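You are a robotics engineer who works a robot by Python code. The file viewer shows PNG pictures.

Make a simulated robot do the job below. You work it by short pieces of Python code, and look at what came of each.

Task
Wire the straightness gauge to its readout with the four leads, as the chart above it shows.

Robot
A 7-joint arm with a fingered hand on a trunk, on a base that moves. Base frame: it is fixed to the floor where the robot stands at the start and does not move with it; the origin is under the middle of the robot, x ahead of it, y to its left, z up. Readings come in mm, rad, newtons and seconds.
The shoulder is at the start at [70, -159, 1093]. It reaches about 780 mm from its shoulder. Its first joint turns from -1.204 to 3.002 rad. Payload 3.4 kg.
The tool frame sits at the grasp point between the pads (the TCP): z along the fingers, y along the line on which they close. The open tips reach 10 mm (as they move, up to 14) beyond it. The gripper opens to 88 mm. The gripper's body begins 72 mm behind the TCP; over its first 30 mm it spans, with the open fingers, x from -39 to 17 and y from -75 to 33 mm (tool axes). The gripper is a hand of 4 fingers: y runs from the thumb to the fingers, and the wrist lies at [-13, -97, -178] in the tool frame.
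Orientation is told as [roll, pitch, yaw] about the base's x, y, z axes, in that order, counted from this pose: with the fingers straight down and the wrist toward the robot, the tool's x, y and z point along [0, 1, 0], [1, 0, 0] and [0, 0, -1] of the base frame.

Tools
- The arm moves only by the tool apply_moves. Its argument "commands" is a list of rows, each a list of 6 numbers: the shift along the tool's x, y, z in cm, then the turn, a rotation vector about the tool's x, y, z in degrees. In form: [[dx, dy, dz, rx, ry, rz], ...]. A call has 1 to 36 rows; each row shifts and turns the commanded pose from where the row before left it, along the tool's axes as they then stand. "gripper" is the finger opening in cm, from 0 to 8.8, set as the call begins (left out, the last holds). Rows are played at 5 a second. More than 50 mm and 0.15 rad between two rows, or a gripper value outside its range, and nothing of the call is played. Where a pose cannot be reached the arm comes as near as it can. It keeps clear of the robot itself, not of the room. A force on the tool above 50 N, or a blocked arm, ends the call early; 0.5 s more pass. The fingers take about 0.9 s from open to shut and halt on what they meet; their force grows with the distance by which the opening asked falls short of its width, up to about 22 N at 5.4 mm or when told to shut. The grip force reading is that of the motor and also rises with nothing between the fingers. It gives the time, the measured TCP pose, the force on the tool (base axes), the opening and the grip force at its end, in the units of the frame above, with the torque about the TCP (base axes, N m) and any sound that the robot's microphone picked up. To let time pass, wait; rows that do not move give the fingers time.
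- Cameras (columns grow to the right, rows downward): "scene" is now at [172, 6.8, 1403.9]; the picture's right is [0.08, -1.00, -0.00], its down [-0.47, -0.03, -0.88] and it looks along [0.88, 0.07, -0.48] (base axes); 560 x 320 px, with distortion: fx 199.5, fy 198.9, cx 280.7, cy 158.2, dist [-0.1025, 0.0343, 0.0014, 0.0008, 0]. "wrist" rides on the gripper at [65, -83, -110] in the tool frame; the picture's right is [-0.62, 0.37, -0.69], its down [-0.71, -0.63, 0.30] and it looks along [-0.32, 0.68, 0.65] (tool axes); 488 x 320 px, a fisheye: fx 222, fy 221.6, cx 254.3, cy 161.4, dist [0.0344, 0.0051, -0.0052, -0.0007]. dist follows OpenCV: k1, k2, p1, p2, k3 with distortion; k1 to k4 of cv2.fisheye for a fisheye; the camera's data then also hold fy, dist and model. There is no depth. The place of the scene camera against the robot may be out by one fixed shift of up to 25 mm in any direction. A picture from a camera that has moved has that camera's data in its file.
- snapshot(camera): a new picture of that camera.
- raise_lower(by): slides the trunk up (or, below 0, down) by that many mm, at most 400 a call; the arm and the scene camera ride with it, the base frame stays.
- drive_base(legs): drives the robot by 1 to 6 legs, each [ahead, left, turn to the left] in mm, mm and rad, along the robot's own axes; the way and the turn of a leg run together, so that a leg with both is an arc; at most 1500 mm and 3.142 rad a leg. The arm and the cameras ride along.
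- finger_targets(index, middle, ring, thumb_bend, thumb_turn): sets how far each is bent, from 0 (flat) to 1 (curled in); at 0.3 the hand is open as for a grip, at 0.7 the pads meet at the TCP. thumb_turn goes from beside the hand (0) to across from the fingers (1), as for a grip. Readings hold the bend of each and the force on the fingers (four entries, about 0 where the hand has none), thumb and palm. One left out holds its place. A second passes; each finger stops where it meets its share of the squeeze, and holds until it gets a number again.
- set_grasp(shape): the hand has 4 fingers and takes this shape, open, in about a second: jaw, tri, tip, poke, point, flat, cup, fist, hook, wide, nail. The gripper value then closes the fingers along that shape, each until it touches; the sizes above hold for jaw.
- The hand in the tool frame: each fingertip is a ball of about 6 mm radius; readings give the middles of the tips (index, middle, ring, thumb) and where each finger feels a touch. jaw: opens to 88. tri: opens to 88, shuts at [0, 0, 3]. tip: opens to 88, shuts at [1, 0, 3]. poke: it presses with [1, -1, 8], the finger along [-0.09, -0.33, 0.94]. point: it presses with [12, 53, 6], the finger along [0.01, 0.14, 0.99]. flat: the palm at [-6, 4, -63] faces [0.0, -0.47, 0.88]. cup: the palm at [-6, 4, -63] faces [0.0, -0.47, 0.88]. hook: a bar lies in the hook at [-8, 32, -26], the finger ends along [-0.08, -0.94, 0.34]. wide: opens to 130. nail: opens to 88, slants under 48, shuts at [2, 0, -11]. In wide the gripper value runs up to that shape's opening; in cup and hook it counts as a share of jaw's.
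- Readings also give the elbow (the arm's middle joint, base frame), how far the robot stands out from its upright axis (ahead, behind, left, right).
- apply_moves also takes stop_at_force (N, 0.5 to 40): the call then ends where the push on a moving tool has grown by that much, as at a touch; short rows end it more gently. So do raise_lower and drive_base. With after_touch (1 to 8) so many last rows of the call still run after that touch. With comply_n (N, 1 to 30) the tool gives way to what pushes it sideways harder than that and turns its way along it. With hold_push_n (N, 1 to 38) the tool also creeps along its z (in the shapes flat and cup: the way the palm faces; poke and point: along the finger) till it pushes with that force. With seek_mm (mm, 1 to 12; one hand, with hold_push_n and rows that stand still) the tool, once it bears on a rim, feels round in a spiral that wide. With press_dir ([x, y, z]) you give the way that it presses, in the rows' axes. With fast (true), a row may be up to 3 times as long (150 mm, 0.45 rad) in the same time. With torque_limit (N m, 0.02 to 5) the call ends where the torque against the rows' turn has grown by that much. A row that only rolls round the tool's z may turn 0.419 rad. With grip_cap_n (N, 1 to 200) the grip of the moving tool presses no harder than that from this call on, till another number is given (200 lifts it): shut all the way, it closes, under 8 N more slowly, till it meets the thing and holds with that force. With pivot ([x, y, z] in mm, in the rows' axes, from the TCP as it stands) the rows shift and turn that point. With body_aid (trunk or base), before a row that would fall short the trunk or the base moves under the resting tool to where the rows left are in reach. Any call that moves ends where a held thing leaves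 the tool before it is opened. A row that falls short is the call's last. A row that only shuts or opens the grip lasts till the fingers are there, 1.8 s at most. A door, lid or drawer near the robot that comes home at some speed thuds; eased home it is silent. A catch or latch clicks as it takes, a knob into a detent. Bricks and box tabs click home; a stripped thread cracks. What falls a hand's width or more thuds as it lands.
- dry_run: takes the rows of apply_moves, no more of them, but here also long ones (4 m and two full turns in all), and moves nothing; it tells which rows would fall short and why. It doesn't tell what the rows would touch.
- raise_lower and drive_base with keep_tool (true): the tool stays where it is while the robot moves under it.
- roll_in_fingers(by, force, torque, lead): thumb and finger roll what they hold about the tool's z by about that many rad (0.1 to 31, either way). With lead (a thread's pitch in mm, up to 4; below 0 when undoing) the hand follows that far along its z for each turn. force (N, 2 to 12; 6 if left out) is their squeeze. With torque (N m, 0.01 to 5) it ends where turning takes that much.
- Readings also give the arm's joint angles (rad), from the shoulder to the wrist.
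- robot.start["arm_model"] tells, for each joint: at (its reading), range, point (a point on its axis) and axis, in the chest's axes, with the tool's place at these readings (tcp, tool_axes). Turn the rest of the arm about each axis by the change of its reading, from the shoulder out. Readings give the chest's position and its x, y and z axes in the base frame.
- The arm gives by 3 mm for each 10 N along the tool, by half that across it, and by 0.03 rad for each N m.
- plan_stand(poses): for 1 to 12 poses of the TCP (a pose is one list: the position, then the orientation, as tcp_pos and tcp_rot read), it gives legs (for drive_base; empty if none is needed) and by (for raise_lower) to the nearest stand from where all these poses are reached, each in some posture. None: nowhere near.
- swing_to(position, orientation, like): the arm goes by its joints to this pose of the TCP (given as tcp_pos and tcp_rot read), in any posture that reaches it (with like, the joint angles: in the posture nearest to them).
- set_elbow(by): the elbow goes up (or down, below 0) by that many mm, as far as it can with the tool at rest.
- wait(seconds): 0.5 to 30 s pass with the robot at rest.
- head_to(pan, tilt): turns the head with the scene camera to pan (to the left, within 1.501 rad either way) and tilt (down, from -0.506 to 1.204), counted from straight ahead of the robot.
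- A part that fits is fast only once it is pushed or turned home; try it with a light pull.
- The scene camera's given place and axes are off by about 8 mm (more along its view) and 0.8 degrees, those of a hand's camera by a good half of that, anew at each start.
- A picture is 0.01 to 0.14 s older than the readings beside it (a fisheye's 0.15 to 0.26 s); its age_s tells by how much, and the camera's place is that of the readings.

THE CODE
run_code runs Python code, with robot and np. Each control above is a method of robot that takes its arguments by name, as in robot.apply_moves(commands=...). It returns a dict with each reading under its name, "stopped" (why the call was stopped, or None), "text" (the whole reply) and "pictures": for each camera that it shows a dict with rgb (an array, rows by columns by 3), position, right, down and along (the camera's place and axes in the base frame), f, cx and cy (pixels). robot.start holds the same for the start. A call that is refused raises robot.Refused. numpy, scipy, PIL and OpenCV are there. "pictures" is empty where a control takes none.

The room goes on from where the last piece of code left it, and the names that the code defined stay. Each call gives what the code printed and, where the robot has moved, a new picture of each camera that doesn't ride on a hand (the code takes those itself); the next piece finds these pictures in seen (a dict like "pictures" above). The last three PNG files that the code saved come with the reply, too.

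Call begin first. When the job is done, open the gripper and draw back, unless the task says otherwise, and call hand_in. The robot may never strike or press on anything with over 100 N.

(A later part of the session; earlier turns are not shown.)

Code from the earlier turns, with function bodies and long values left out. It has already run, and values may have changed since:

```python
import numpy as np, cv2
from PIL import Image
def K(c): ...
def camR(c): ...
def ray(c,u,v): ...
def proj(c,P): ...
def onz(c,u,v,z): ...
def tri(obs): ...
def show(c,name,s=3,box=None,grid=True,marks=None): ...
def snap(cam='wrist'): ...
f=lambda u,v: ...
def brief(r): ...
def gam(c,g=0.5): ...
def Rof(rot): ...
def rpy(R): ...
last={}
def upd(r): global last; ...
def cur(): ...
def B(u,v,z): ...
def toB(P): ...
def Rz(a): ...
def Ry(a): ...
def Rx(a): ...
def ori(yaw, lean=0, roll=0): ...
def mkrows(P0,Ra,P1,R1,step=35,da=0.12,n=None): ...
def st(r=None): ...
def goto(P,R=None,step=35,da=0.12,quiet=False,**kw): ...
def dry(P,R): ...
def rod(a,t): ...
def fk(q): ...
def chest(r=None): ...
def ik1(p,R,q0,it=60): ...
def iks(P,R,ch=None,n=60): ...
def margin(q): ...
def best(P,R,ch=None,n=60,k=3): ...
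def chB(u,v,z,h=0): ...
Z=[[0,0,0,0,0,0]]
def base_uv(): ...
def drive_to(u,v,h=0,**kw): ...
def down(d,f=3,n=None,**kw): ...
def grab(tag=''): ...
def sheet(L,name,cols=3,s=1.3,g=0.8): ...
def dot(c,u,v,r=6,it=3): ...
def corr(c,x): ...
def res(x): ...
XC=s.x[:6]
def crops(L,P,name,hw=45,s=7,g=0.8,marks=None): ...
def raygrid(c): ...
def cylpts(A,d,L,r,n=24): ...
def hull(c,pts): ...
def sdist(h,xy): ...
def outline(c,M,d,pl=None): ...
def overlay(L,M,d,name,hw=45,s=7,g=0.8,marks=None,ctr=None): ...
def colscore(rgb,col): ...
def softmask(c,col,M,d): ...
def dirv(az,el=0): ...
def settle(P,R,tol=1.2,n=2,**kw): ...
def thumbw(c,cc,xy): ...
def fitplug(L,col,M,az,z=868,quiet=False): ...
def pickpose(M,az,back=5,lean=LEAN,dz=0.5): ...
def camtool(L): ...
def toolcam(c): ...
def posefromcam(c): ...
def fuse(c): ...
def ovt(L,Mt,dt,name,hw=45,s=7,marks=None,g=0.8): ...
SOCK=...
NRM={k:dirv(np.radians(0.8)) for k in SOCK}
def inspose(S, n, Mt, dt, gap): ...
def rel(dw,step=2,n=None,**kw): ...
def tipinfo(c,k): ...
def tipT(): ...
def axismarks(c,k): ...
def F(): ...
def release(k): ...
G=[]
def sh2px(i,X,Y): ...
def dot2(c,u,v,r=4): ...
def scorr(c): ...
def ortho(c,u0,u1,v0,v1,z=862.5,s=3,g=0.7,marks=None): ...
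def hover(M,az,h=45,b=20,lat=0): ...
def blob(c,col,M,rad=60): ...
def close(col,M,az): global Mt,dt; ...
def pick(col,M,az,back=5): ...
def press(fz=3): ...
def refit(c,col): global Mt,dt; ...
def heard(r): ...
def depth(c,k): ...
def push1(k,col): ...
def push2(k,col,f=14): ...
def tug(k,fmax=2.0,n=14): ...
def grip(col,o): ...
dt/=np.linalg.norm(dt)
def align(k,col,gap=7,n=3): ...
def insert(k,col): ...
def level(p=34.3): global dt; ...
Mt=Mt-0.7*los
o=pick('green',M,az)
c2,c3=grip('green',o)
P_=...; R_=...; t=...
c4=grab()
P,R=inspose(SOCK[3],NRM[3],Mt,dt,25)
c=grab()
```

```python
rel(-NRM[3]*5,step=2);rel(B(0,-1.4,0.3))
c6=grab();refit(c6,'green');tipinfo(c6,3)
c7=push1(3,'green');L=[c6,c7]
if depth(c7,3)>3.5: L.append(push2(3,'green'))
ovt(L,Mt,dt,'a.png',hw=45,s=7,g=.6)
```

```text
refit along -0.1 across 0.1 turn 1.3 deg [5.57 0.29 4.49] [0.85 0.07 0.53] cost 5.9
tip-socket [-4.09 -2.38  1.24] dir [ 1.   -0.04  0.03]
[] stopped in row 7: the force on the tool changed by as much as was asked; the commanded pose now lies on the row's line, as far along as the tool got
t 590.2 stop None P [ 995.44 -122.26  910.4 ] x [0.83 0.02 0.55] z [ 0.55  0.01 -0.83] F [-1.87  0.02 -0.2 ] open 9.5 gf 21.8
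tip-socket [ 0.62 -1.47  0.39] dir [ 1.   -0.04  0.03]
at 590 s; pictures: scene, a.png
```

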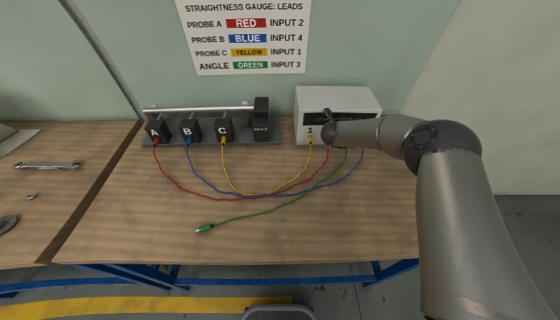

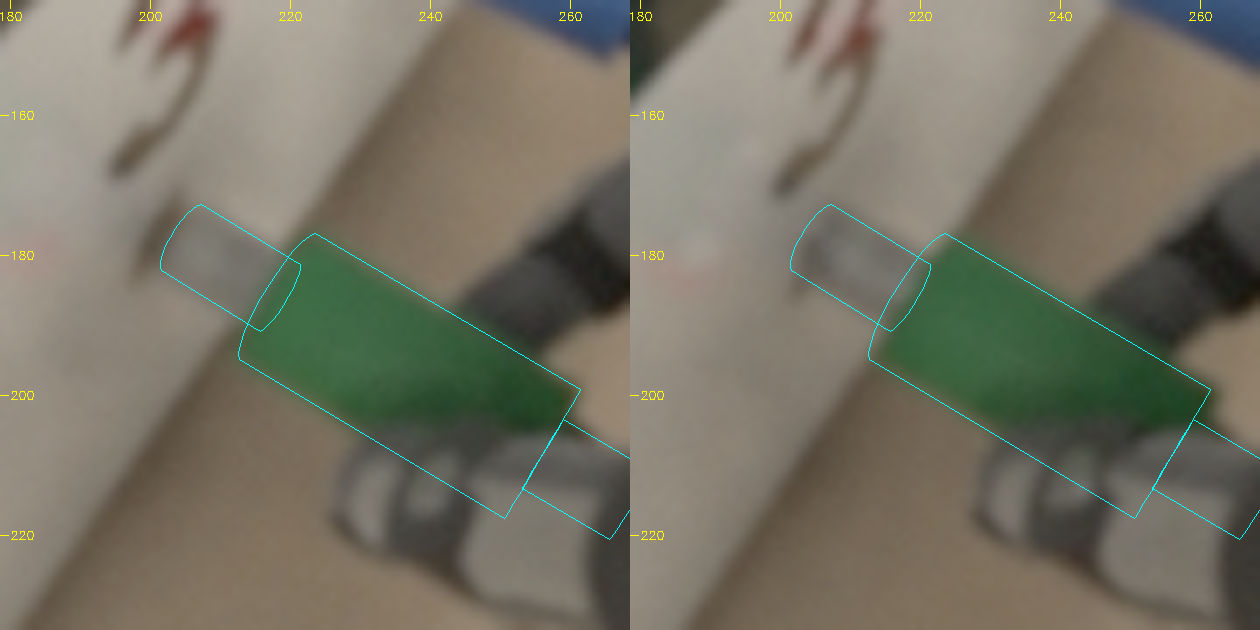

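```python
rel(-NRM[3]*5,step=2);rel(B(0,-0.4,-2.0))
c6=grab();refit(c6,'green');tipinfo(c6,3)
c7=push1(3,'green');L=[c6,c7]
if depth(c7,3)>3.5: L.append(push2(3,'green'))
ovt(L,Mt,dt,'a.png',hw=45,s=7,g=.6)
```

```text
refit along -0.5 across 0.1 turn 0.7 deg [5.2  0.32 4.2 ] [0.85 0.08 0.52] cost 5.3
tip-socket [-4.01 -3.87  0.59] dir [ 1.   -0.05  0.04]
[] stopped in row 11: the force on the tool changed by as much as was asked; the commanded pose now lies on the row's line, as far along as the tool got
t 595.9 stop None P [1000.72 -123.45  911.4 ] x [0.83 0.02 0.56] z [ 0.56  0.01 -0.83] F [-3.25  0.18 -0.4 ] open 10.0 gf 22.1
tip-socket [ 6.82 -4.08  0.53] dir [ 1.   -0.05  0.04]
['heard: snap'] stopped in row 16: the force on the tool changed by as much as was asked; the commanded pose now lies on the row's line, as far along as the tool got
t 600.2 stop None P [1008.4  -122.36  911.  ] x [0.83 0.02 0.56] z [ 0.56  0.01 -0.83] F [-7.33  0.34  0.3 ] open 9.9 gf 21.9
tip-socket [12.8  -3.44  0.69] dir [ 1.   -0.05  0.04]
at 600 s; pictures: scene, a.png
```

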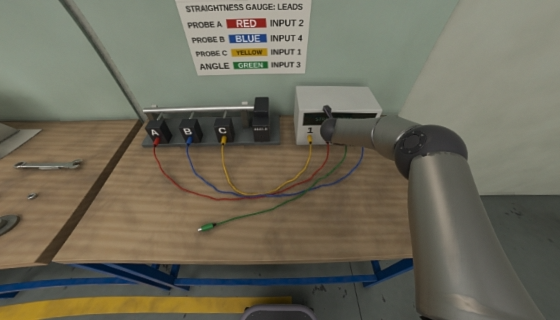

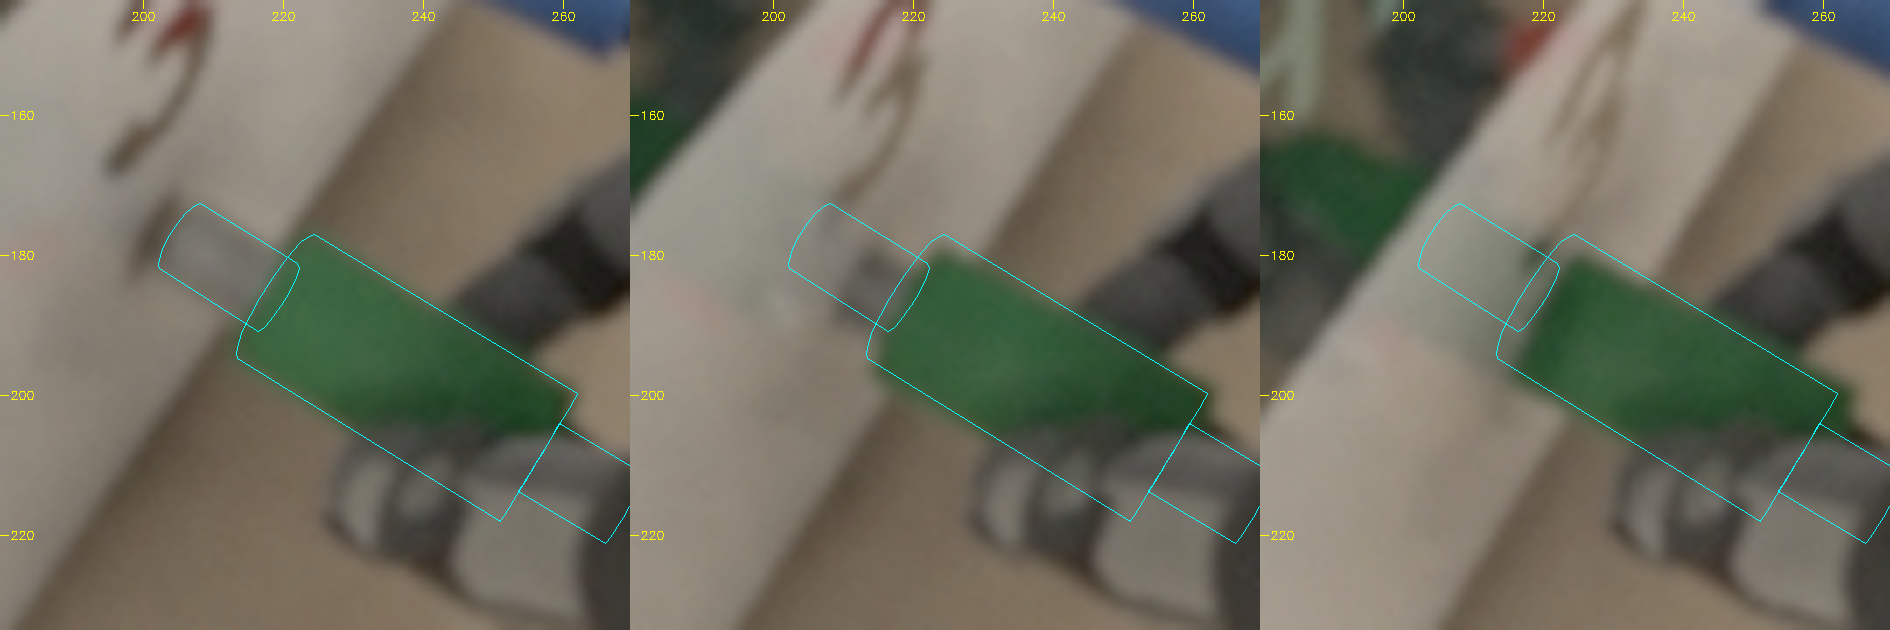

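```python
tug(3);release(3)
c=grab();show(gam(c,.6),'c.png',2)
goto(B(870,-100,1000),ori(-60,30),quiet=True);print(last['joint angles'])
drive_to(320,470)
G2=[]
for P,R in [(B(920,160,945),ori(-30,15)),(B(940,200,930),ori(-70,35)),(B(900,120,950),ori(0,10))]:
    t=dry(P,R)
    if 'every row' not in t: print(t); continue
    goto(P,R,quiet=True); print(last['joint angles']); G2.append(grab())
ob=[]
for k in [G[0],G[1]]+G2:
    kc=corr(k,XC);ob.append((kc,*dot2(k,*proj(kc,SOCK['N'])[0])))
P,e=tri(ob);print(toB(P),e)
crops(G2,P,'a.png',hw=35,s=8,g=.5,marks=np.array([P]));PN=P
goto(B(850,130,1020),ori(-10,25),quiet=True)
s=snap('scene')
Image.fromarray(ortho(s,580,1100,-500,780,s=1.4)).save('b.png')
```

```text
tug [(1008.1, -3.3), (1006.7, 2.7)]
t 605.2 stop None P [1009.21 -121.94  909.6 ] x [0.83 0.02 0.56] z [ 0.56  0.02 -0.83] F [-0.54  0.48  0.1 ] open 26.9 gf 0.1
t 608.0 stop None P [ 943.76 -124.73  958.5 ] x [0.83 0.02 0.56] z [ 0.56  0.02 -0.83] F [0.09 0.44 0.  ] open 26.9 gf 0.1
[2.473, 0.634, 0.314, 2.04, 0.97, 0.836, -0.386]
base [318.71 468.52  -0.  ] None [572.0, 256.0, 249.0, 392.0]
[2.269, 0.347, -0.145, 1.543, 1.414, -0.031, -1.192]
[2.051, 0.637, 0.473, 1.637, 0.833, 0.84, -0.251]
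[2.274, 0.59, -0.103, 1.374, 0.555, -0.367, -1.026]
[1024.68  188.08  909.55] [[-1.0, -0.5], [0.6, 0.7], [0.5, -1.0], [0.2, -0.6], [-0.1, 0.6]]
crop origin 166 76
crop origin 153 109
crop origin 190 60
at 621 s; pictures: scene, c.png, a.png, b.png
```

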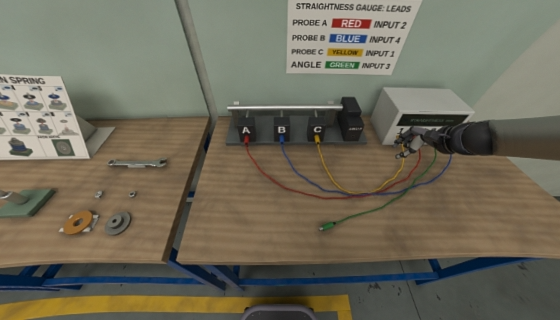

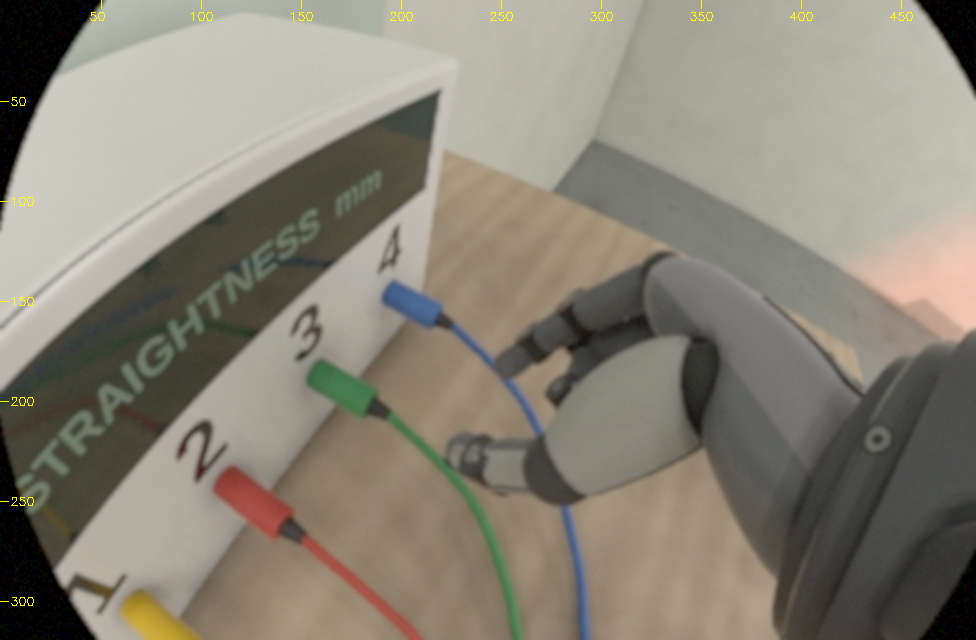

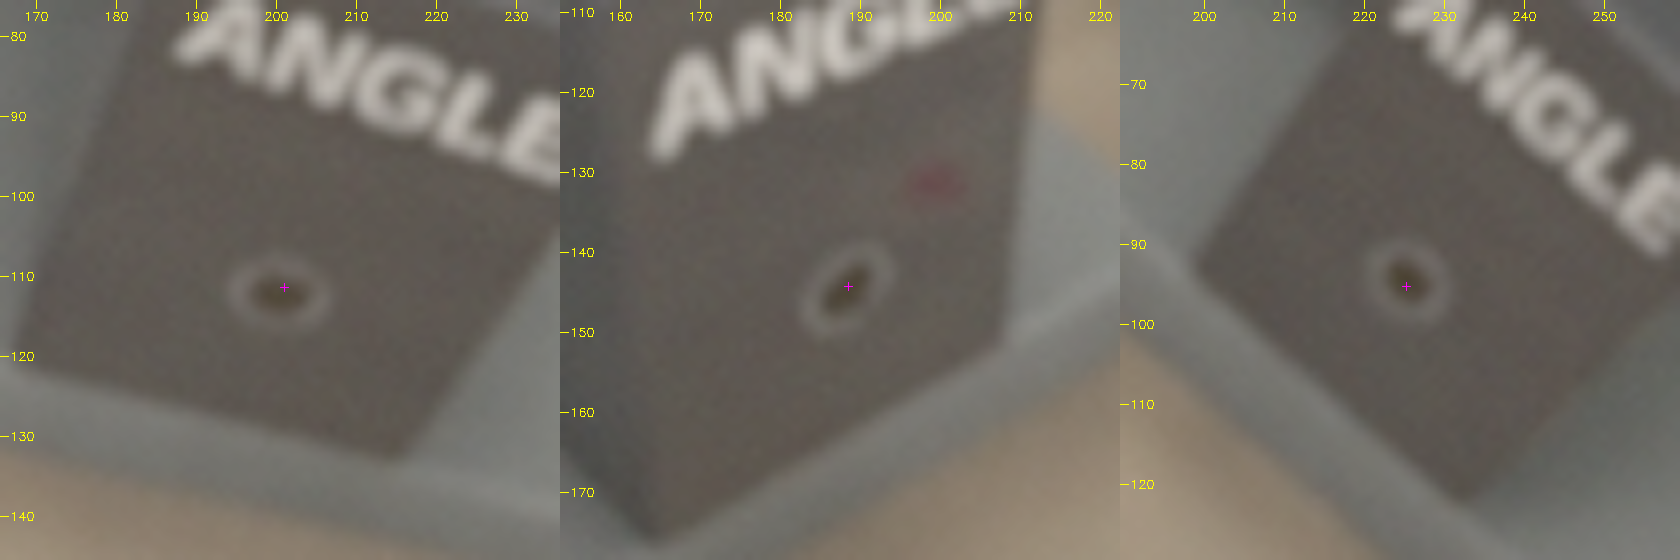

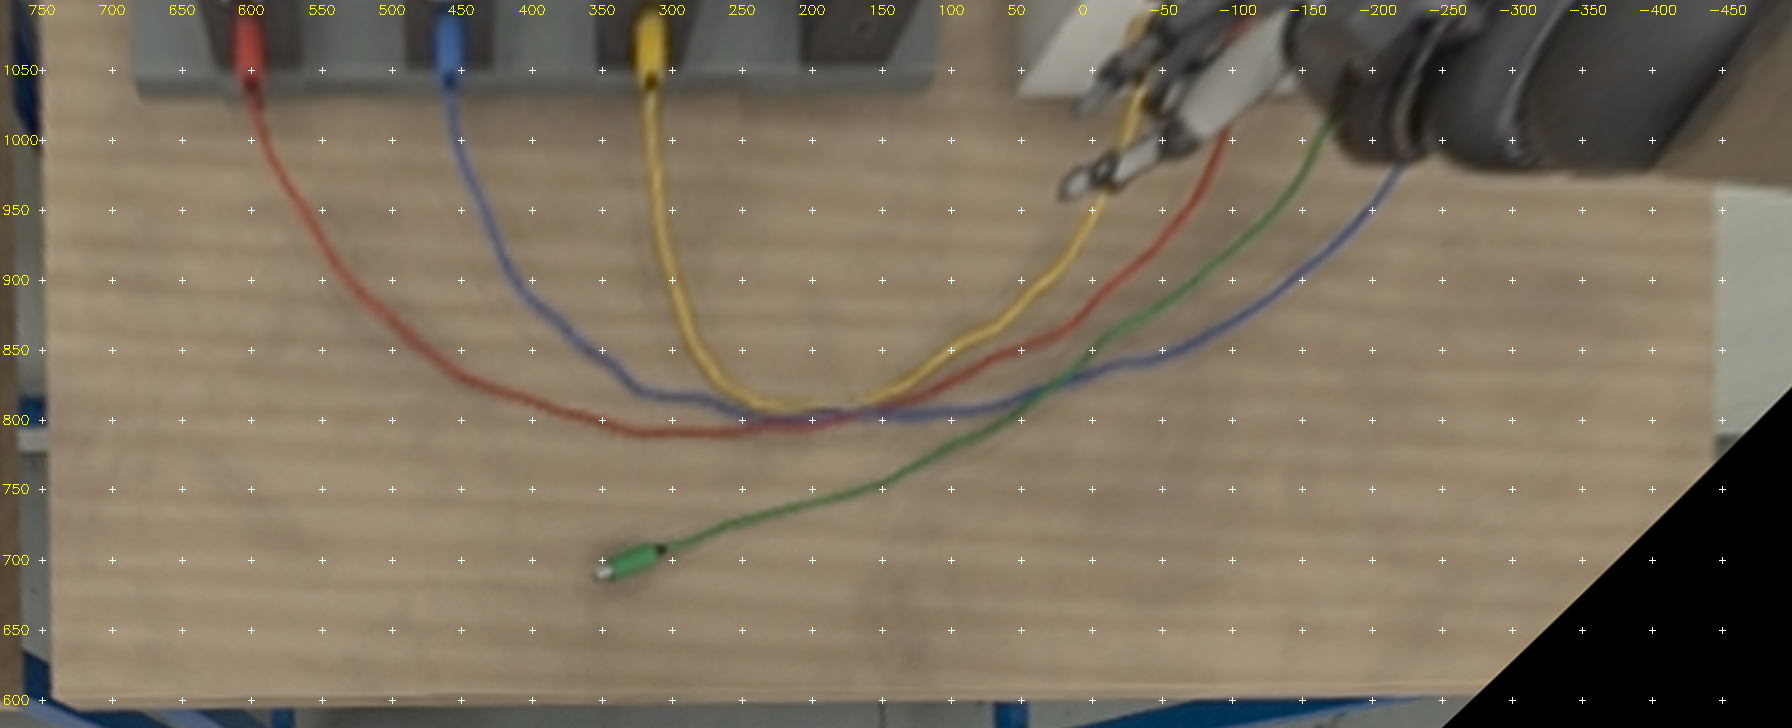

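```python
SOCK['N']=B(1025.5,187.8,909.5)
drive_to(270,510)
upd(robot.apply_moves(commands=Z*3,gripper=3.0))
M=B(694,328,868);az=np.radians(112)
c=hover(M,az,h=50,b=40)
M=blob(c,'green',M);M,az=fitplug([c],'green',M,az)
show(gam(c,.7),'b.png',2)
o=pick('green',M,az)
if o: overlay(list(o[:2]),o[2],dirv(o[3]),'a.png',hw=60,s=6)
```

```text
base [268.99 511.15  -0.  ] None [572.0, 250.0, 256.0, 454.0]
[2.405, 0.934, -0.042, 1.81, 0.463, -0.55, -1.311]
plug [693.03 327.06 868.01] az 111.3 cost 8.7
[2.332, 0.983, 0.012, 1.829, 0.468, -0.494, -1.358]
plug [693.34 327.54 868.05] az 111.1 cost 5.6
plug [693.31 326.34 868.  ] az 111.2 cost 6.7
t 632.7 stop stopped in row 10: the force on the tool changed by as much as was asked; the commanded pose now lies on the row's line, as far along as the tool got P [693.62 319.55 869.6 ] x [-0.29  0.77  0.57] z [-0.21  0.53 -0.82] F [-0.22  0.46 -0.6 ] open 29.0 gf 0.1
plug [694.   327.17 868.26] az 111.2 cost 14.2
before close: plug in tool [4.33 0.7  4.77] [ 0.82 -0.    0.57] z 869.6846949387707 None
at 633 s; pictures: scene, b.png, a.png
```

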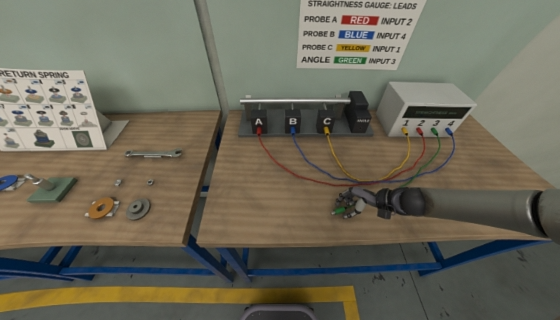

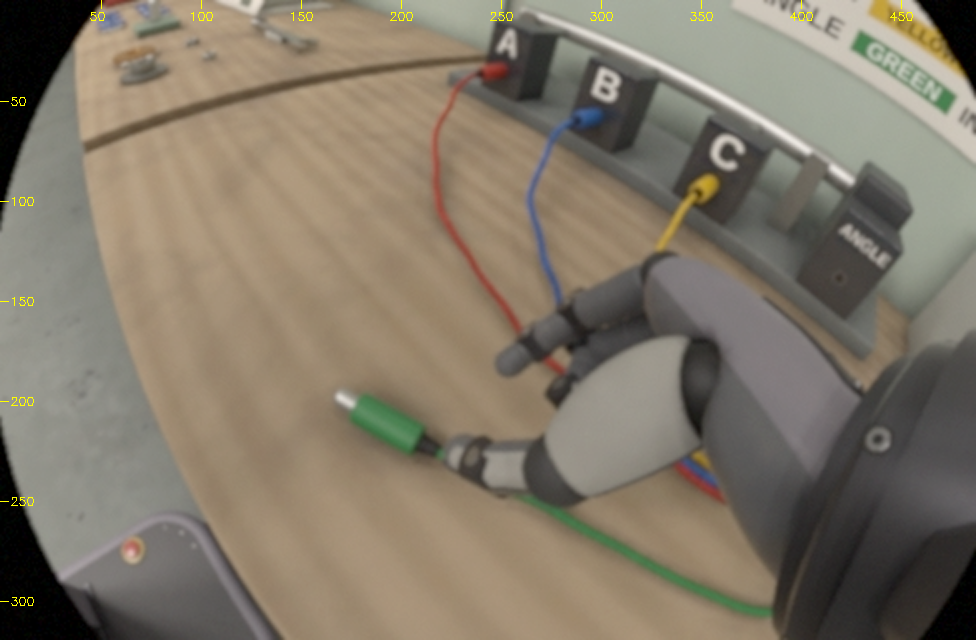

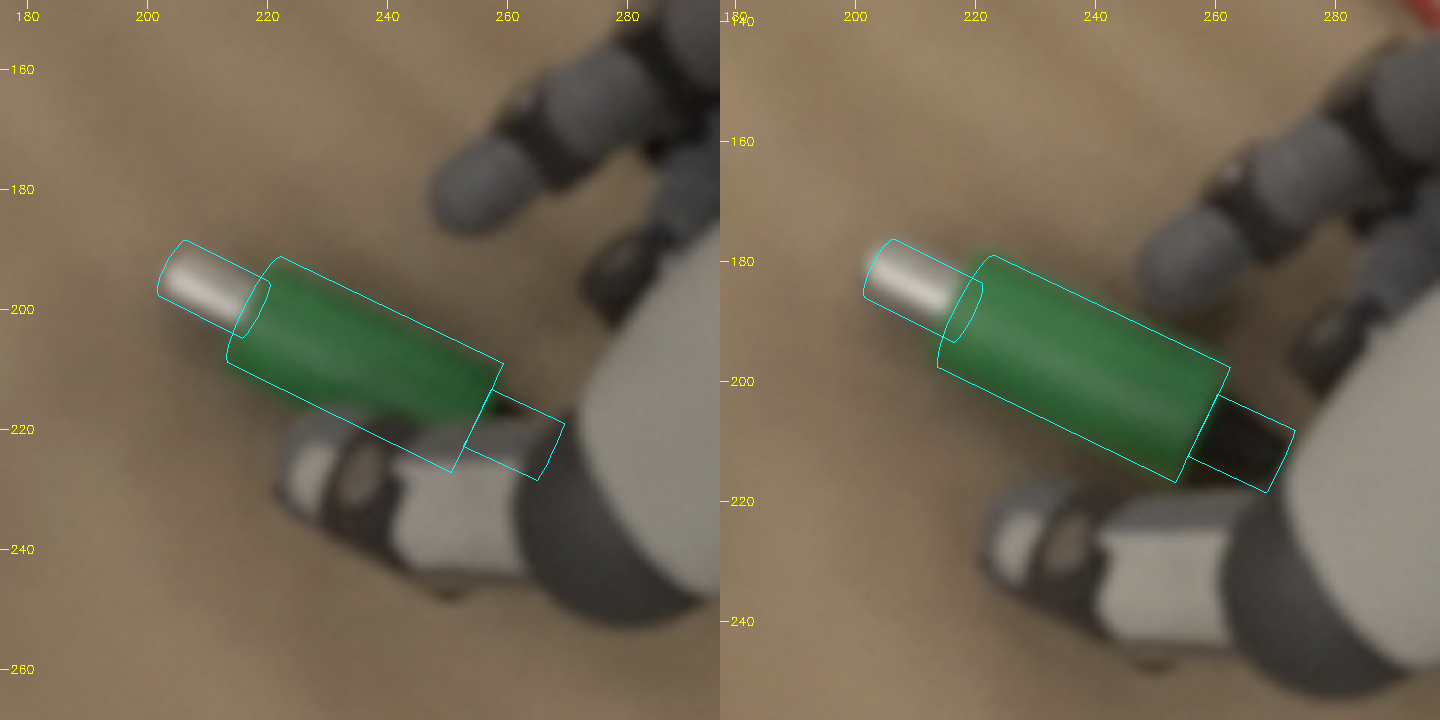

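```python
c2,c3=grip('green',o)
rel(B(5,-10,55),step=10)
P_,R_=B(830,260,950),ori(-30,35)
t=dry(P_,R_);print(t)
if 'every row' in t:
    goto(P_,R_,step=12,da=0.08); print(last['joint angles'])
    drive_to(325,430,keep_tool=True);st();print(last['joint angles'])
    level(34.7)
    P,R=inspose(SOCK['N'],NRM['N'],Mt,dt,45);t=dry(P+[0,0,20],R);print(t)
    if 'every row' in t:
        goto(P+[0,0,20],R,step=12,da=0.08);print(dry(*inspose(SOCK['N'],NRM['N'],Mt,dt,-30)))
c4=grab();refit(c4,'green');print(c4['tips'])
ovt([c2,c4],Mt,dt,'a.png',hw=70,s=6,marks=np.array([SOCK['N']]),g=.6)
```

```text
pressed 869.4 [-0.25, -0.2, 2.08] [[-3.9, 18.1, 10.3], None, None, [-3.9, -18.8, 9.7]] [1.2, 0.0, 0.0, 0.0, 2.6, 0.1]
7.7 [24.1, 0.0, 0.0, 0.1, 23.5, 0.0] [[1.5, 9.3, 2.8], [-6.4, -2.7, -46.1], [-20.6, -5.3, -51.6], [0.8, -11.9, 2.7]] [-0.3, -0.5, 3.2]
plug [691.41 325.31 868.03] az 113.3 cost 10.2
in tool [ 4.73 -1.28  3.37] [ 0.82 -0.04  0.57] off pinch [ 0.89  0.15 -1.26] along sight -1.2
[[0.0, 7.5, 4.7], None, None, [1.3, -8.6, 3.4]] 21.7 [-0.42, 0.17, 2.7]
refit along 0.8 across 0.1 turn -1.5 deg [ 5.2  -0.9   4.24] [ 0.81 -0.06  0.58] cost 8.9
[[2.2, 7.0, 3.8], None, None, [0.4, -9.6, 2.7]] 9.9 8.0
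every row is in reach
fingertips at the last pose, as now bent (base frame): [[878.0, 35.0, 947.0], [843.0, 17.0, 985.0], [830.0, 7.0, 983.0], [861.0, 51.0, 948.0]]
t 644.2 stop None P [829.54 258.72 952.3 ] x [0.41 0.71 0.57] z [ 0.28  0.5  -0.82] F [ 0.39  0.1  -0.5 ] open 7.9 gf 9.3
   err 2.7 mm 0.2 deg
[2.288, 1.075, 0.38, 1.866, 0.691, 0.344, -0.962]
base [322.93 428.99  -0.  ] None [531.0, 257.0, 264.0, 483.0]
t 647.3 stop None P [827.61 258.62 950.6 ] x [0.41 0.71 0.57] z [ 0.28  0.5  -0.82] F [ 0.85 -0.09  0.4 ] open 7.9 gf 9.9
[2.227, 1.122, 0.511, 2.19, 0.483, 0.672, -0.745]
levelled [ 0.82 -0.07  0.57]
every row is in reach
fingertips at the last pose, as now bent (base frame): [[962.0, -74.0, 928.0], [930.0, -51.0, 966.0], [915.0, -44.0, 963.0], [969.0, -52.0, 929.0]]
t 650.7 stop None P [945.93 185.28 927.9 ] x [ 0.82 -0.04  0.57] z [ 0.57 -0.02 -0.82] F [-0.49  0.28  0.6 ] open 8.8 gf 10.1
   err 2.2 mm 0.3 deg
every row is in reach
fingertips at the last pose, as now bent (base frame): [[1036.0, -92.0, 910.0], [1004.0, -68.0, 948.0], [989.0, -61.0, 945.0], [1041.0, -70.0, 912.0]]
refit along -0.1 across 1.2 turn 4.3 deg [5.52 0.09 3.67] [ 0.84 -0.01  0.53] cost 10.0
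[[  2.5  10.4   4.1]
 [ -7.   -1.4 -48.9]
 [-21.   -4.2 -55.9]
 [  2.  -12.2   2. ]]
at 651 s; pictures: scene, a.png
```

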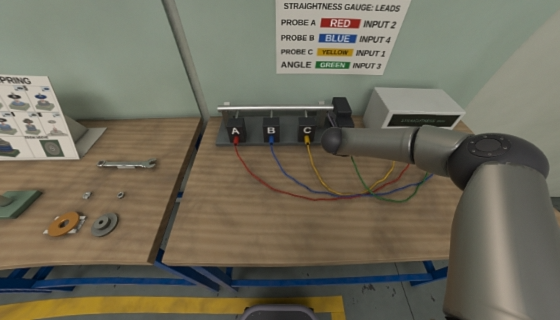

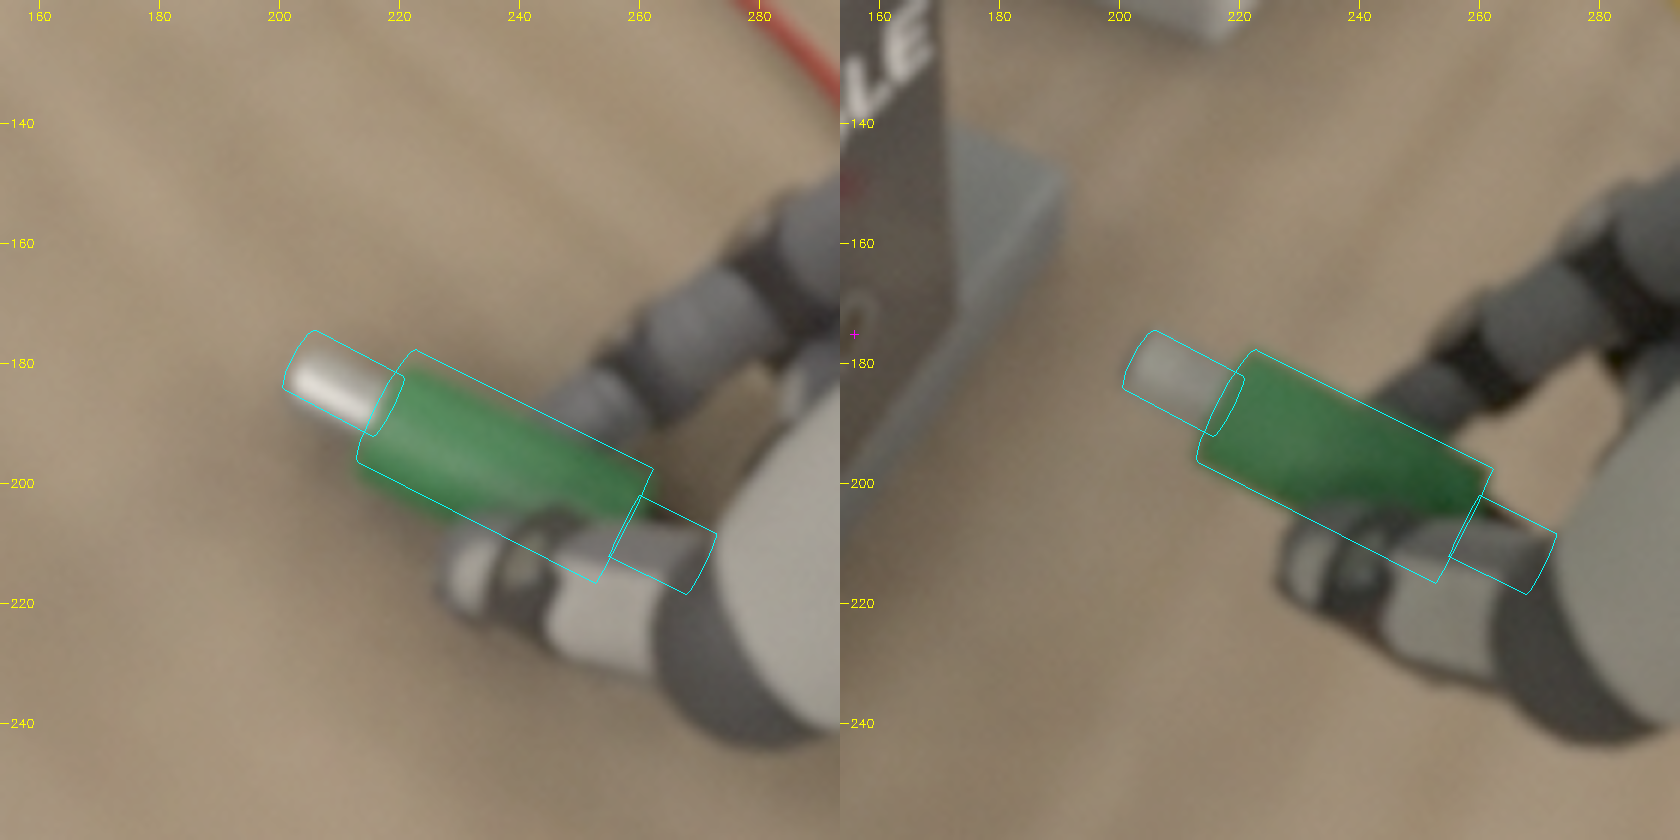

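```python
level(33.3)
L=insert('N','green')
```

```text
levelled [0.84 0.   0.55]
refit along -0.2 across -0.4 turn 2.2 deg [ 5.21 -0.28  3.77] [0.85 0.03 0.53] cost 8.3
refit along -0.3 across -0.1 turn -1.2 deg [ 4.95 -0.39  3.67] [0.84 0.02 0.54] cost 7.9
refit along 0.0 across -0.0 turn 0.1 deg [ 4.96 -0.41  3.7 ] [0.84 0.02 0.54] cost 6.6
lateral errs [[-0.3, 0.7], [-1.6, 0.5], [-1.5, 0.1]] gap 6.2 dir [1.   0.   0.02]
refit along -0.9 across -0.6 turn -5.1 deg [ 4.03 -0.94  3.51] [ 0.81 -0.06  0.58] cost 8.1
tip-socket [-6.97  2.35 -1.84] dir [ 1.    0.08 -0.03]
[] stopped in row 8: the force on the tool changed by as much as was asked; the commanded pose now lies on the row's line, as far along as the tool got
t 659.5 stop None P [990.12 187.53 909.4 ] x [0.83 0.02 0.56] z [ 0.56  0.01 -0.83] F [-1.97  0.41  0.1 ] open 7.3 gf 22.1
tip-socket [-1.8   3.9  -1.71] dir [ 1.    0.08 -0.03]
at 659 s; pictures: scene, a.png
```

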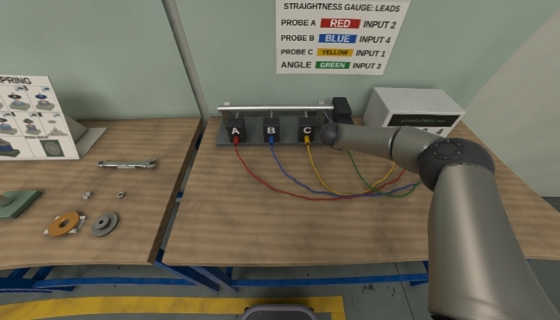

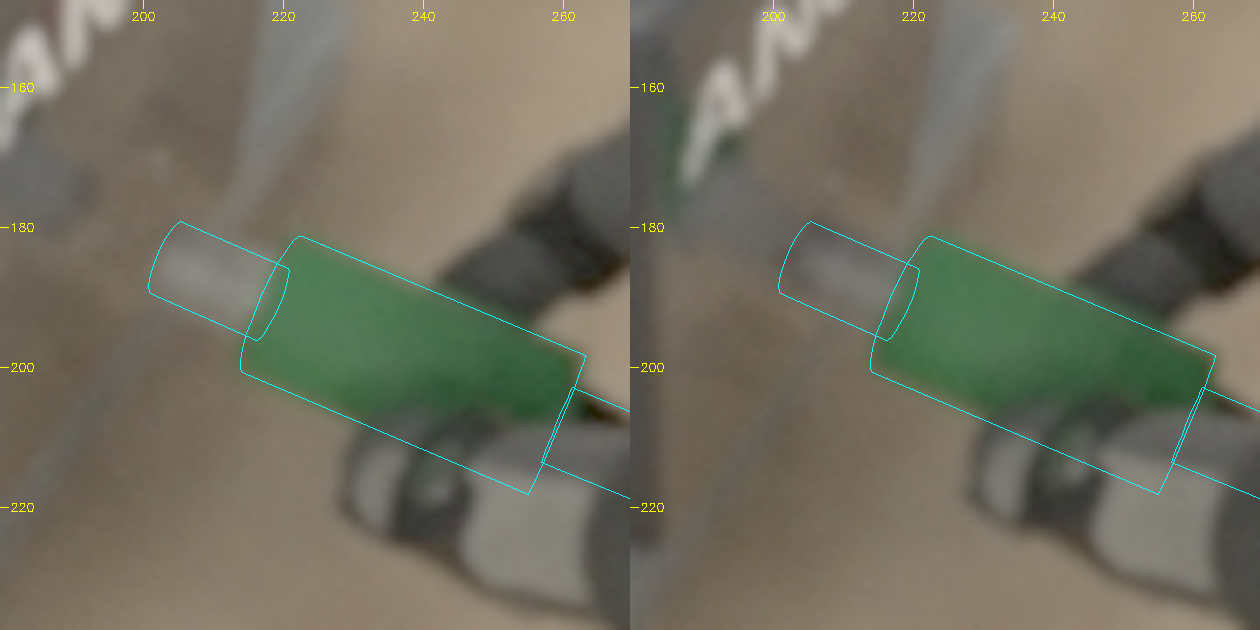

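```python
rel(-NRM['N']*5,step=2)
def aim(k,col,n=4):
    for i in range(n):
        c=grab();refit(c,col);level(34);Pf,Rf=fuse(c);e=Pf+Rf@tipT()-SOCK[k];e-=NRM[k]*(e@NRM[k]);tipinfo(c,k)
        if np.linalg.norm(e)<1.0: break
        rel(-0.8*e)
    return c
c6=aim('N','green')
c7=push1('N','green');L=[c6,c7]
if depth(c7,'N')>3.5: L.append(push2('N','green'))
ovt(L,Mt,dt,'a.png',hw=45,s=7,g=.5)
```

```text
refit along 1.6 across 0.8 turn 9.8 deg [ 5.64 -0.38  4.12] [0.86 0.09 0.5 ] cost 7.5
levelled [0.82 0.13 0.55]
tip-socket [-3.03 -2.1  -0.31] dir [ 0.99 -0.11 -0.  ]
refit along -0.9 across 0.0 turn -3.3 deg [ 4.92 -0.46  3.62] [0.81 0.08 0.58] cost 8.0
levelled [0.83 0.06 0.56]
tip-socket [-4.17  0.29 -0.54] dir [ 1.   -0.04 -0.  ]
[] stopped in row 6: the force on the tool changed by as much as was asked; the commanded pose now lies on the row's line, as far along as the tool got
t 664.3 stop None P [991.15 188.74 910.2 ] x [0.83 0.02 0.55] z [ 0.55  0.01 -0.83] F [-0.29 -1.63 -0.3 ] open 9.3 gf 10.7
tip-socket [-0.15 -0.19  0.14] dir [ 1.   -0.04 -0.01]
at 664 s; pictures: scene, a.png
```

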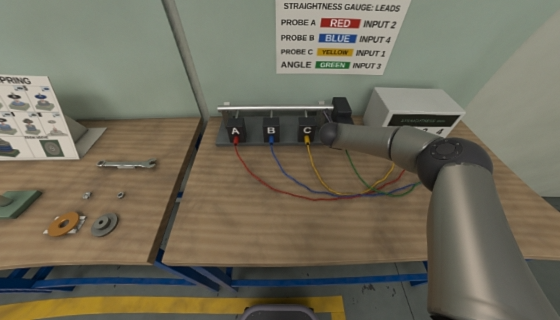

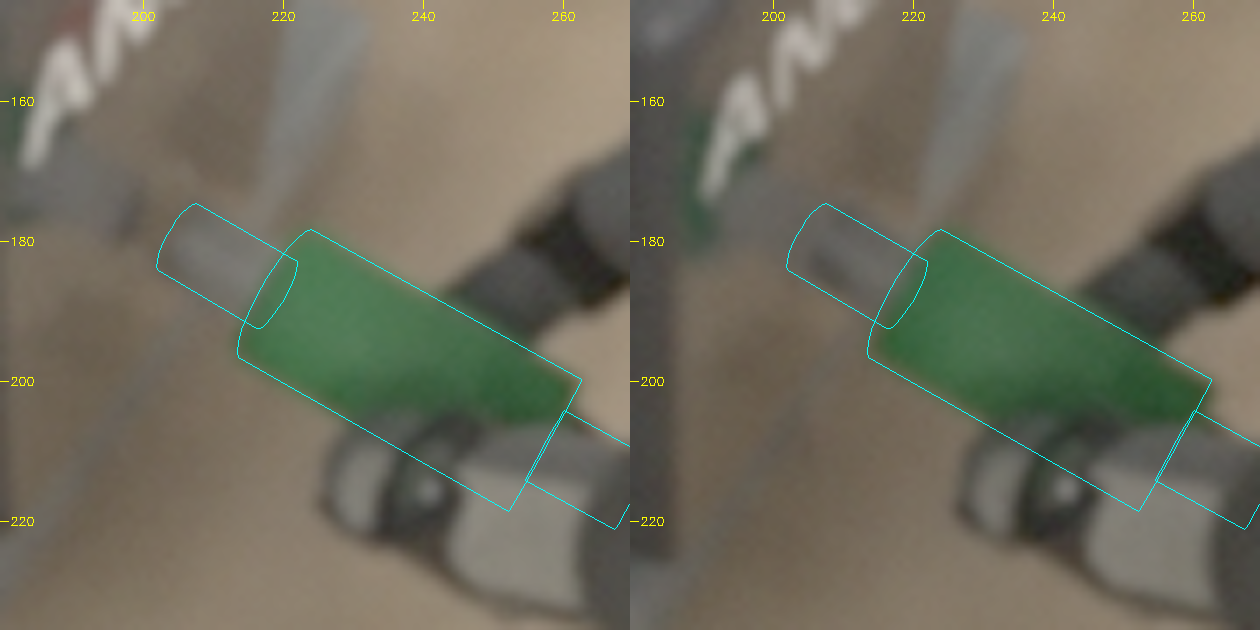

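```python
print(last['mean force'],toB(last['mean force']),last['touch'])
rel(-NRM['N']*3,step=2);rel(B(0,-1.3,-1.4))
c6=grab();refit(c6,'green');tipinfo(c6,'N')
c7=push1('N','green');L=[c6,c7];print(F())
if depth(c7,'N')>3.5: L.append(push2('N','green'))
ovt(L,Mt,dt,'a.png',hw=45,s=7,g=.5)
```

```text
[-0.36, -0.77, 0.05] [-0.15 -0.84  0.05] [[0.8, 7.9, 4.4], None, None, [0.5, -7.7, 1.9]]
refit along -0.8 across -0.3 turn -1.2 deg [ 4.17 -0.74  3.28] [0.82 0.04 0.57] cost 8.0
tip-socket [-4.22  0.38 -1.5 ] dir [ 1.   -0.02 -0.02]
[] stopped in row 6: the force on the tool changed by as much as was asked; the commanded pose now lies on the row's line, as far along as the tool got
t 668.6 stop None P [991.54 186.87 910.  ] x [0.83 0.02 0.55] z [ 0.55  0.01 -0.83] F [-3.41 -0.8  -0.8 ] open 8.3 gf 22.4
tip-socket [-1.14 -0.   -1.07] dir [ 1.   -0.02 -0.02]
[-3.45 -0.13 -0.09]
at 669 s; pictures: scene, a.png
```

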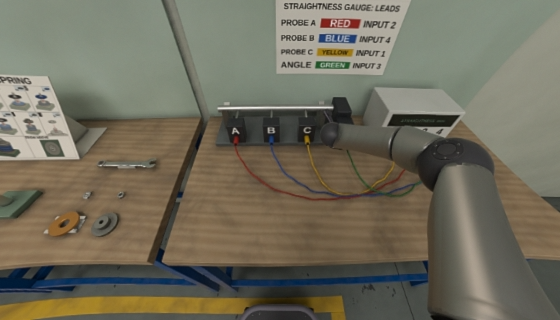

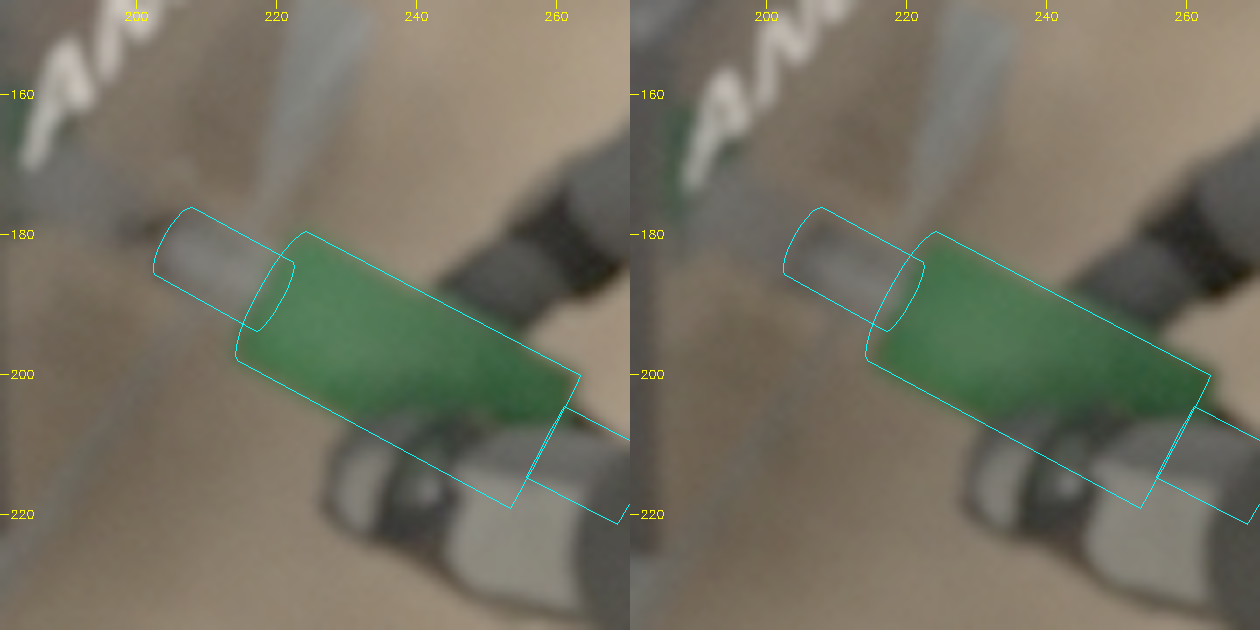

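```python
P,R=cur();pd=[float(x) for x in R.T@NRM['N']]
r=upd(robot.apply_moves(commands=Z*5,hold_push_n=9,seek_mm=4,press_dir=pd));print(r['text'])
c=grab();st();tipinfo(c,'N')
ovt([c7,c],Mt,dt,'a.png',hw=45,s=7,g=.5)
```

```text
t: 676.6
tcp_pos: [1011.8, -74.3, 912.1]
tcp_rot: [0.581, -0.001, -1.803]
wrist_force: [-4.8, 0.6, 0.5]
mean force: [-4.91, 1.34, -0.1]
moment: [0.03, -0.01, 0.0]
opening: 7.6
gripper_force: 22.7
shape: tip
bend: [0.66, 1.0, 1.0, 0.65, 1.0]
finger forces: [20.9, 0.0, 0.0, 0.1, 20.9, 0.0]
fingertips: [[0.6, 10.0, 4.2], [-7.0, -1.4, -48.9], [-21.0, -4.2, -55.9], [1.7, -11.8, 2.4]]
touch: [[0.7, 7.4, 3.8], -, -, [0.5, -8.9, 2.7]]
joint angles: [1.719, 0.428, 0.819, 1.152, 1.075, 1.134, -0.384]
elbow: [675.9, 2.5, 1192.6]
joints allow a turn about the tool's z of: [0.873, -1.92]
the tool went since the first touch: [6.7, -2.1, 0.5]
trunk travel left (down, up): [-797.0, 43.0]
robot x, y, heading: [421.4, 331.9, -0.26]
stands out: [688.0, 257.0, 264.0, 334.0]
chest position: [421.7, 332.8, 1174.2]
chest axes: [[0.9658, -0.2591, 0.0002], [0.2591, 0.9658, 0.0011], [-0.0005, -0.001, 1.0]]
head pan, tilt: [0.0, 0.852]
stopped in row 5: it sank and bears again, or is held from two sides; the commanded pose is now the measured one
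t 677.1 stop None P [997.27 186.32 912.  ] x [0.84 0.02 0.55] z [ 0.55  0.01 -0.84] F [-4.51  0.26  0.9 ] open 7.6 gf 21.8
tip-socket [ 5.02 -0.6   0.05] dir [ 1.   -0.02 -0.02]
at 677 s; pictures: scene, a.png
```

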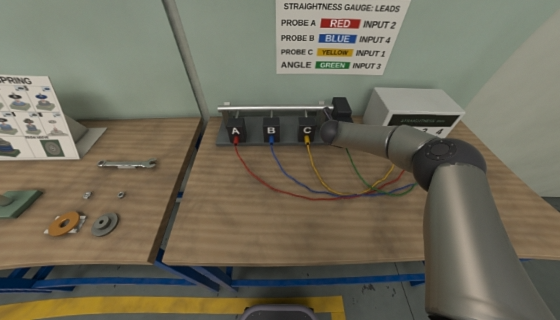

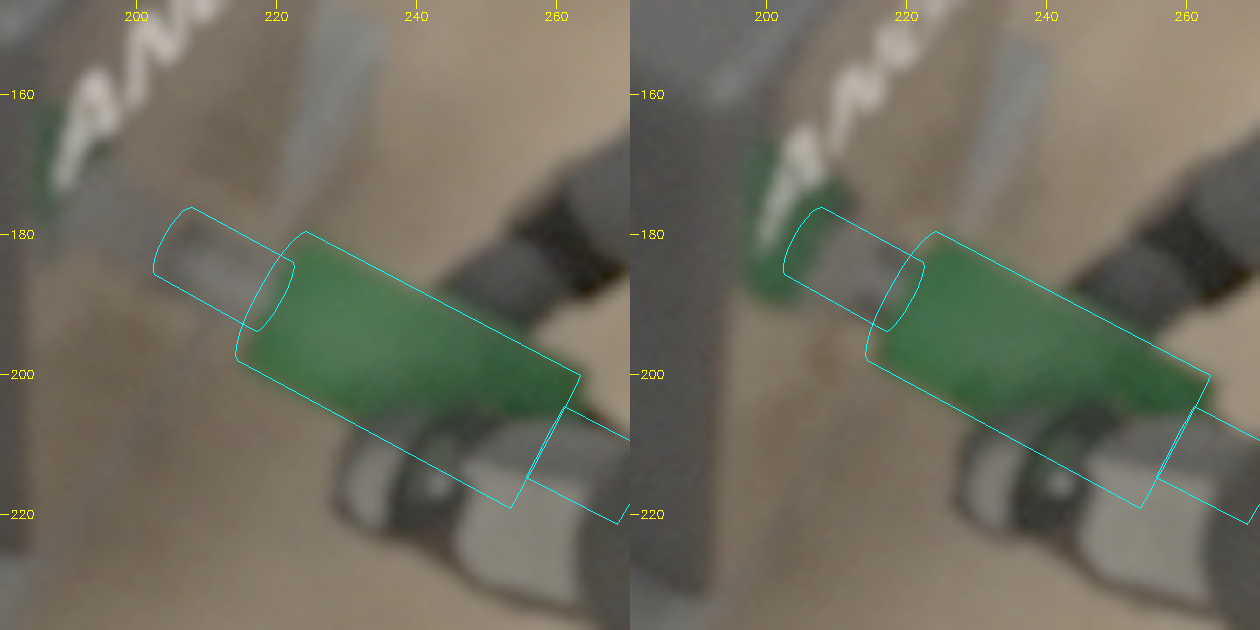

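```python
r=rel(NRM['N']*16,step=0.8,stop_at_force=14);print(heard(r),r['stopped']);c2=grab();st();tipinfo(c2,'N')
ovt([c,c2],Mt,dt,'a.png',hw=45,s=7,g=.5)
```

```text
['heard: snap'] None
t 682.1 stop None P [1006.8   186.25  912.9 ] x [0.84 0.02 0.55] z [ 0.55  0.01 -0.84] F [-18.21  -0.36   1.9 ] open 7.6 gf 21.5
tip-socket [14.42 -1.03  1.47] dir [ 1.   -0.02 -0.03]
at 682 s; pictures: scene, a.png
```

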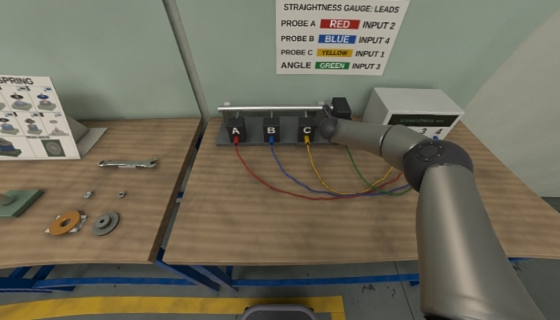

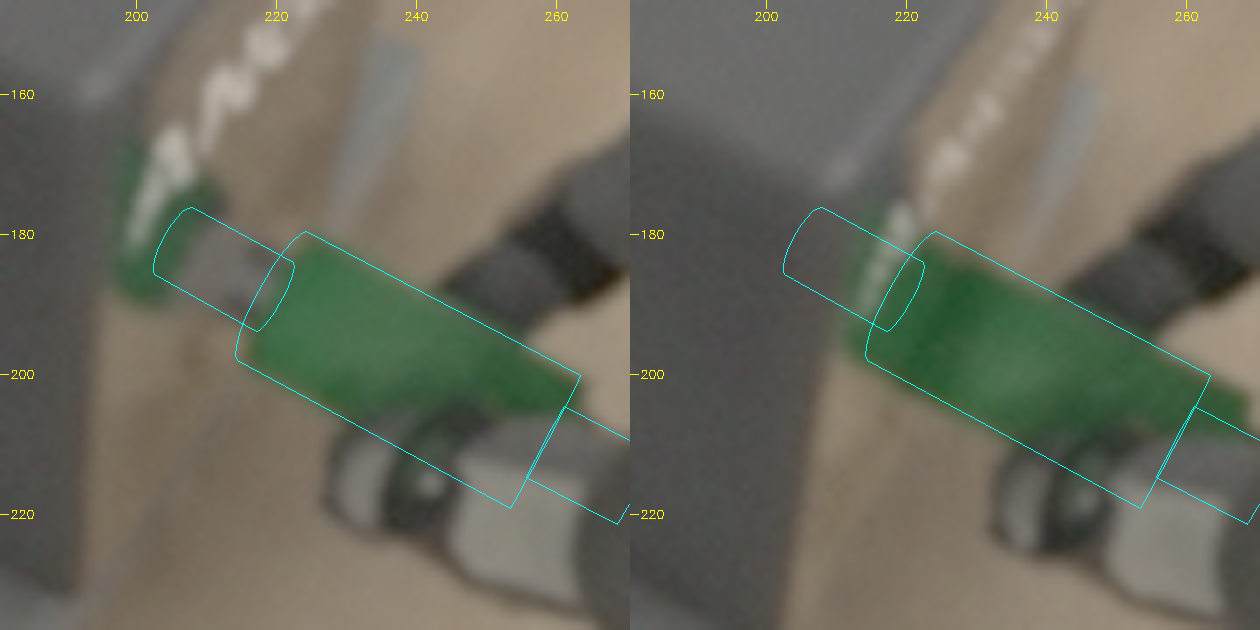

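```python
tug('N');release('N')
INS={}
def look(k):
    P=SOCK[k]+B(-62,0,45);R=ori(-90,35);t=dry(P,R)
    if 'every row' not in t: print(k,t);return
    goto(P,R,quiet=True,step=20);INS[k]=grab()
rel(B(0,0,10),step=10)
for k in ['N','C']: look(k)
rel(B(-40,0,20),step=20);drive_to(322,720)
for k in ['B','A']: look(k)
rel(B(-60,0,40),step=20);drive_to(322,150)
for k in [1,2,3,4]: look(k)
rel(B(-60,0,40),step=20)
ims=[]
for k in ['A','B','C','N',1,2,3,4]:
    c=INS[k];cc=corr(c,XC);Mm=SOCK[k]-NRM[k]*15.5;u,v=proj(cc,Mm)[0].astype(int)
    o=show(gam(c,.6),None,5,(u-45,v-45,u+45,v+45),grid=False)
    h=outline(cc,Mm,NRM[k])[0];cv2.polylines(o,[((h-[u-45,v-45]+.5)*5).round().astype(np.int32)],True,(0,255,255),1)
    cv2.putText(o,str(k),(10,30),0,1,(255,255,0),2);ims.append(o)
Image.fromarray(np.vstack([np.hstack(ims[:4]),np.hstack(ims[4:])])).save('a.png')
```

```text
tug [(1006.1, -13.5), (1006.4, -8.4), (1005.2, -4.3), (1004.7, 0.5), (1004.6, 2.3)]
t 689.6 stop None P [1006.56  186.39  910.7 ] x [0.84 0.02 0.55] z [ 0.55  0.01 -0.84] F [ 0.23  0.68 -0.4 ] open 29.5 gf 0.0
t 692.4 stop None P [943.47 185.98 961.  ] x [0.83 0.02 0.55] z [ 0.55  0.01 -0.83] F [0.6  0.47 0.5 ] open 29.5 gf 0.0
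base [324.16 729.66  -0.01] None [610.0, 257.0, 260.0, 286.0]
base [320.78 145.56  -0.01] None [582.0, 258.0, 261.0, 330.0]
at 718 s; pictures: scene, a.png
```

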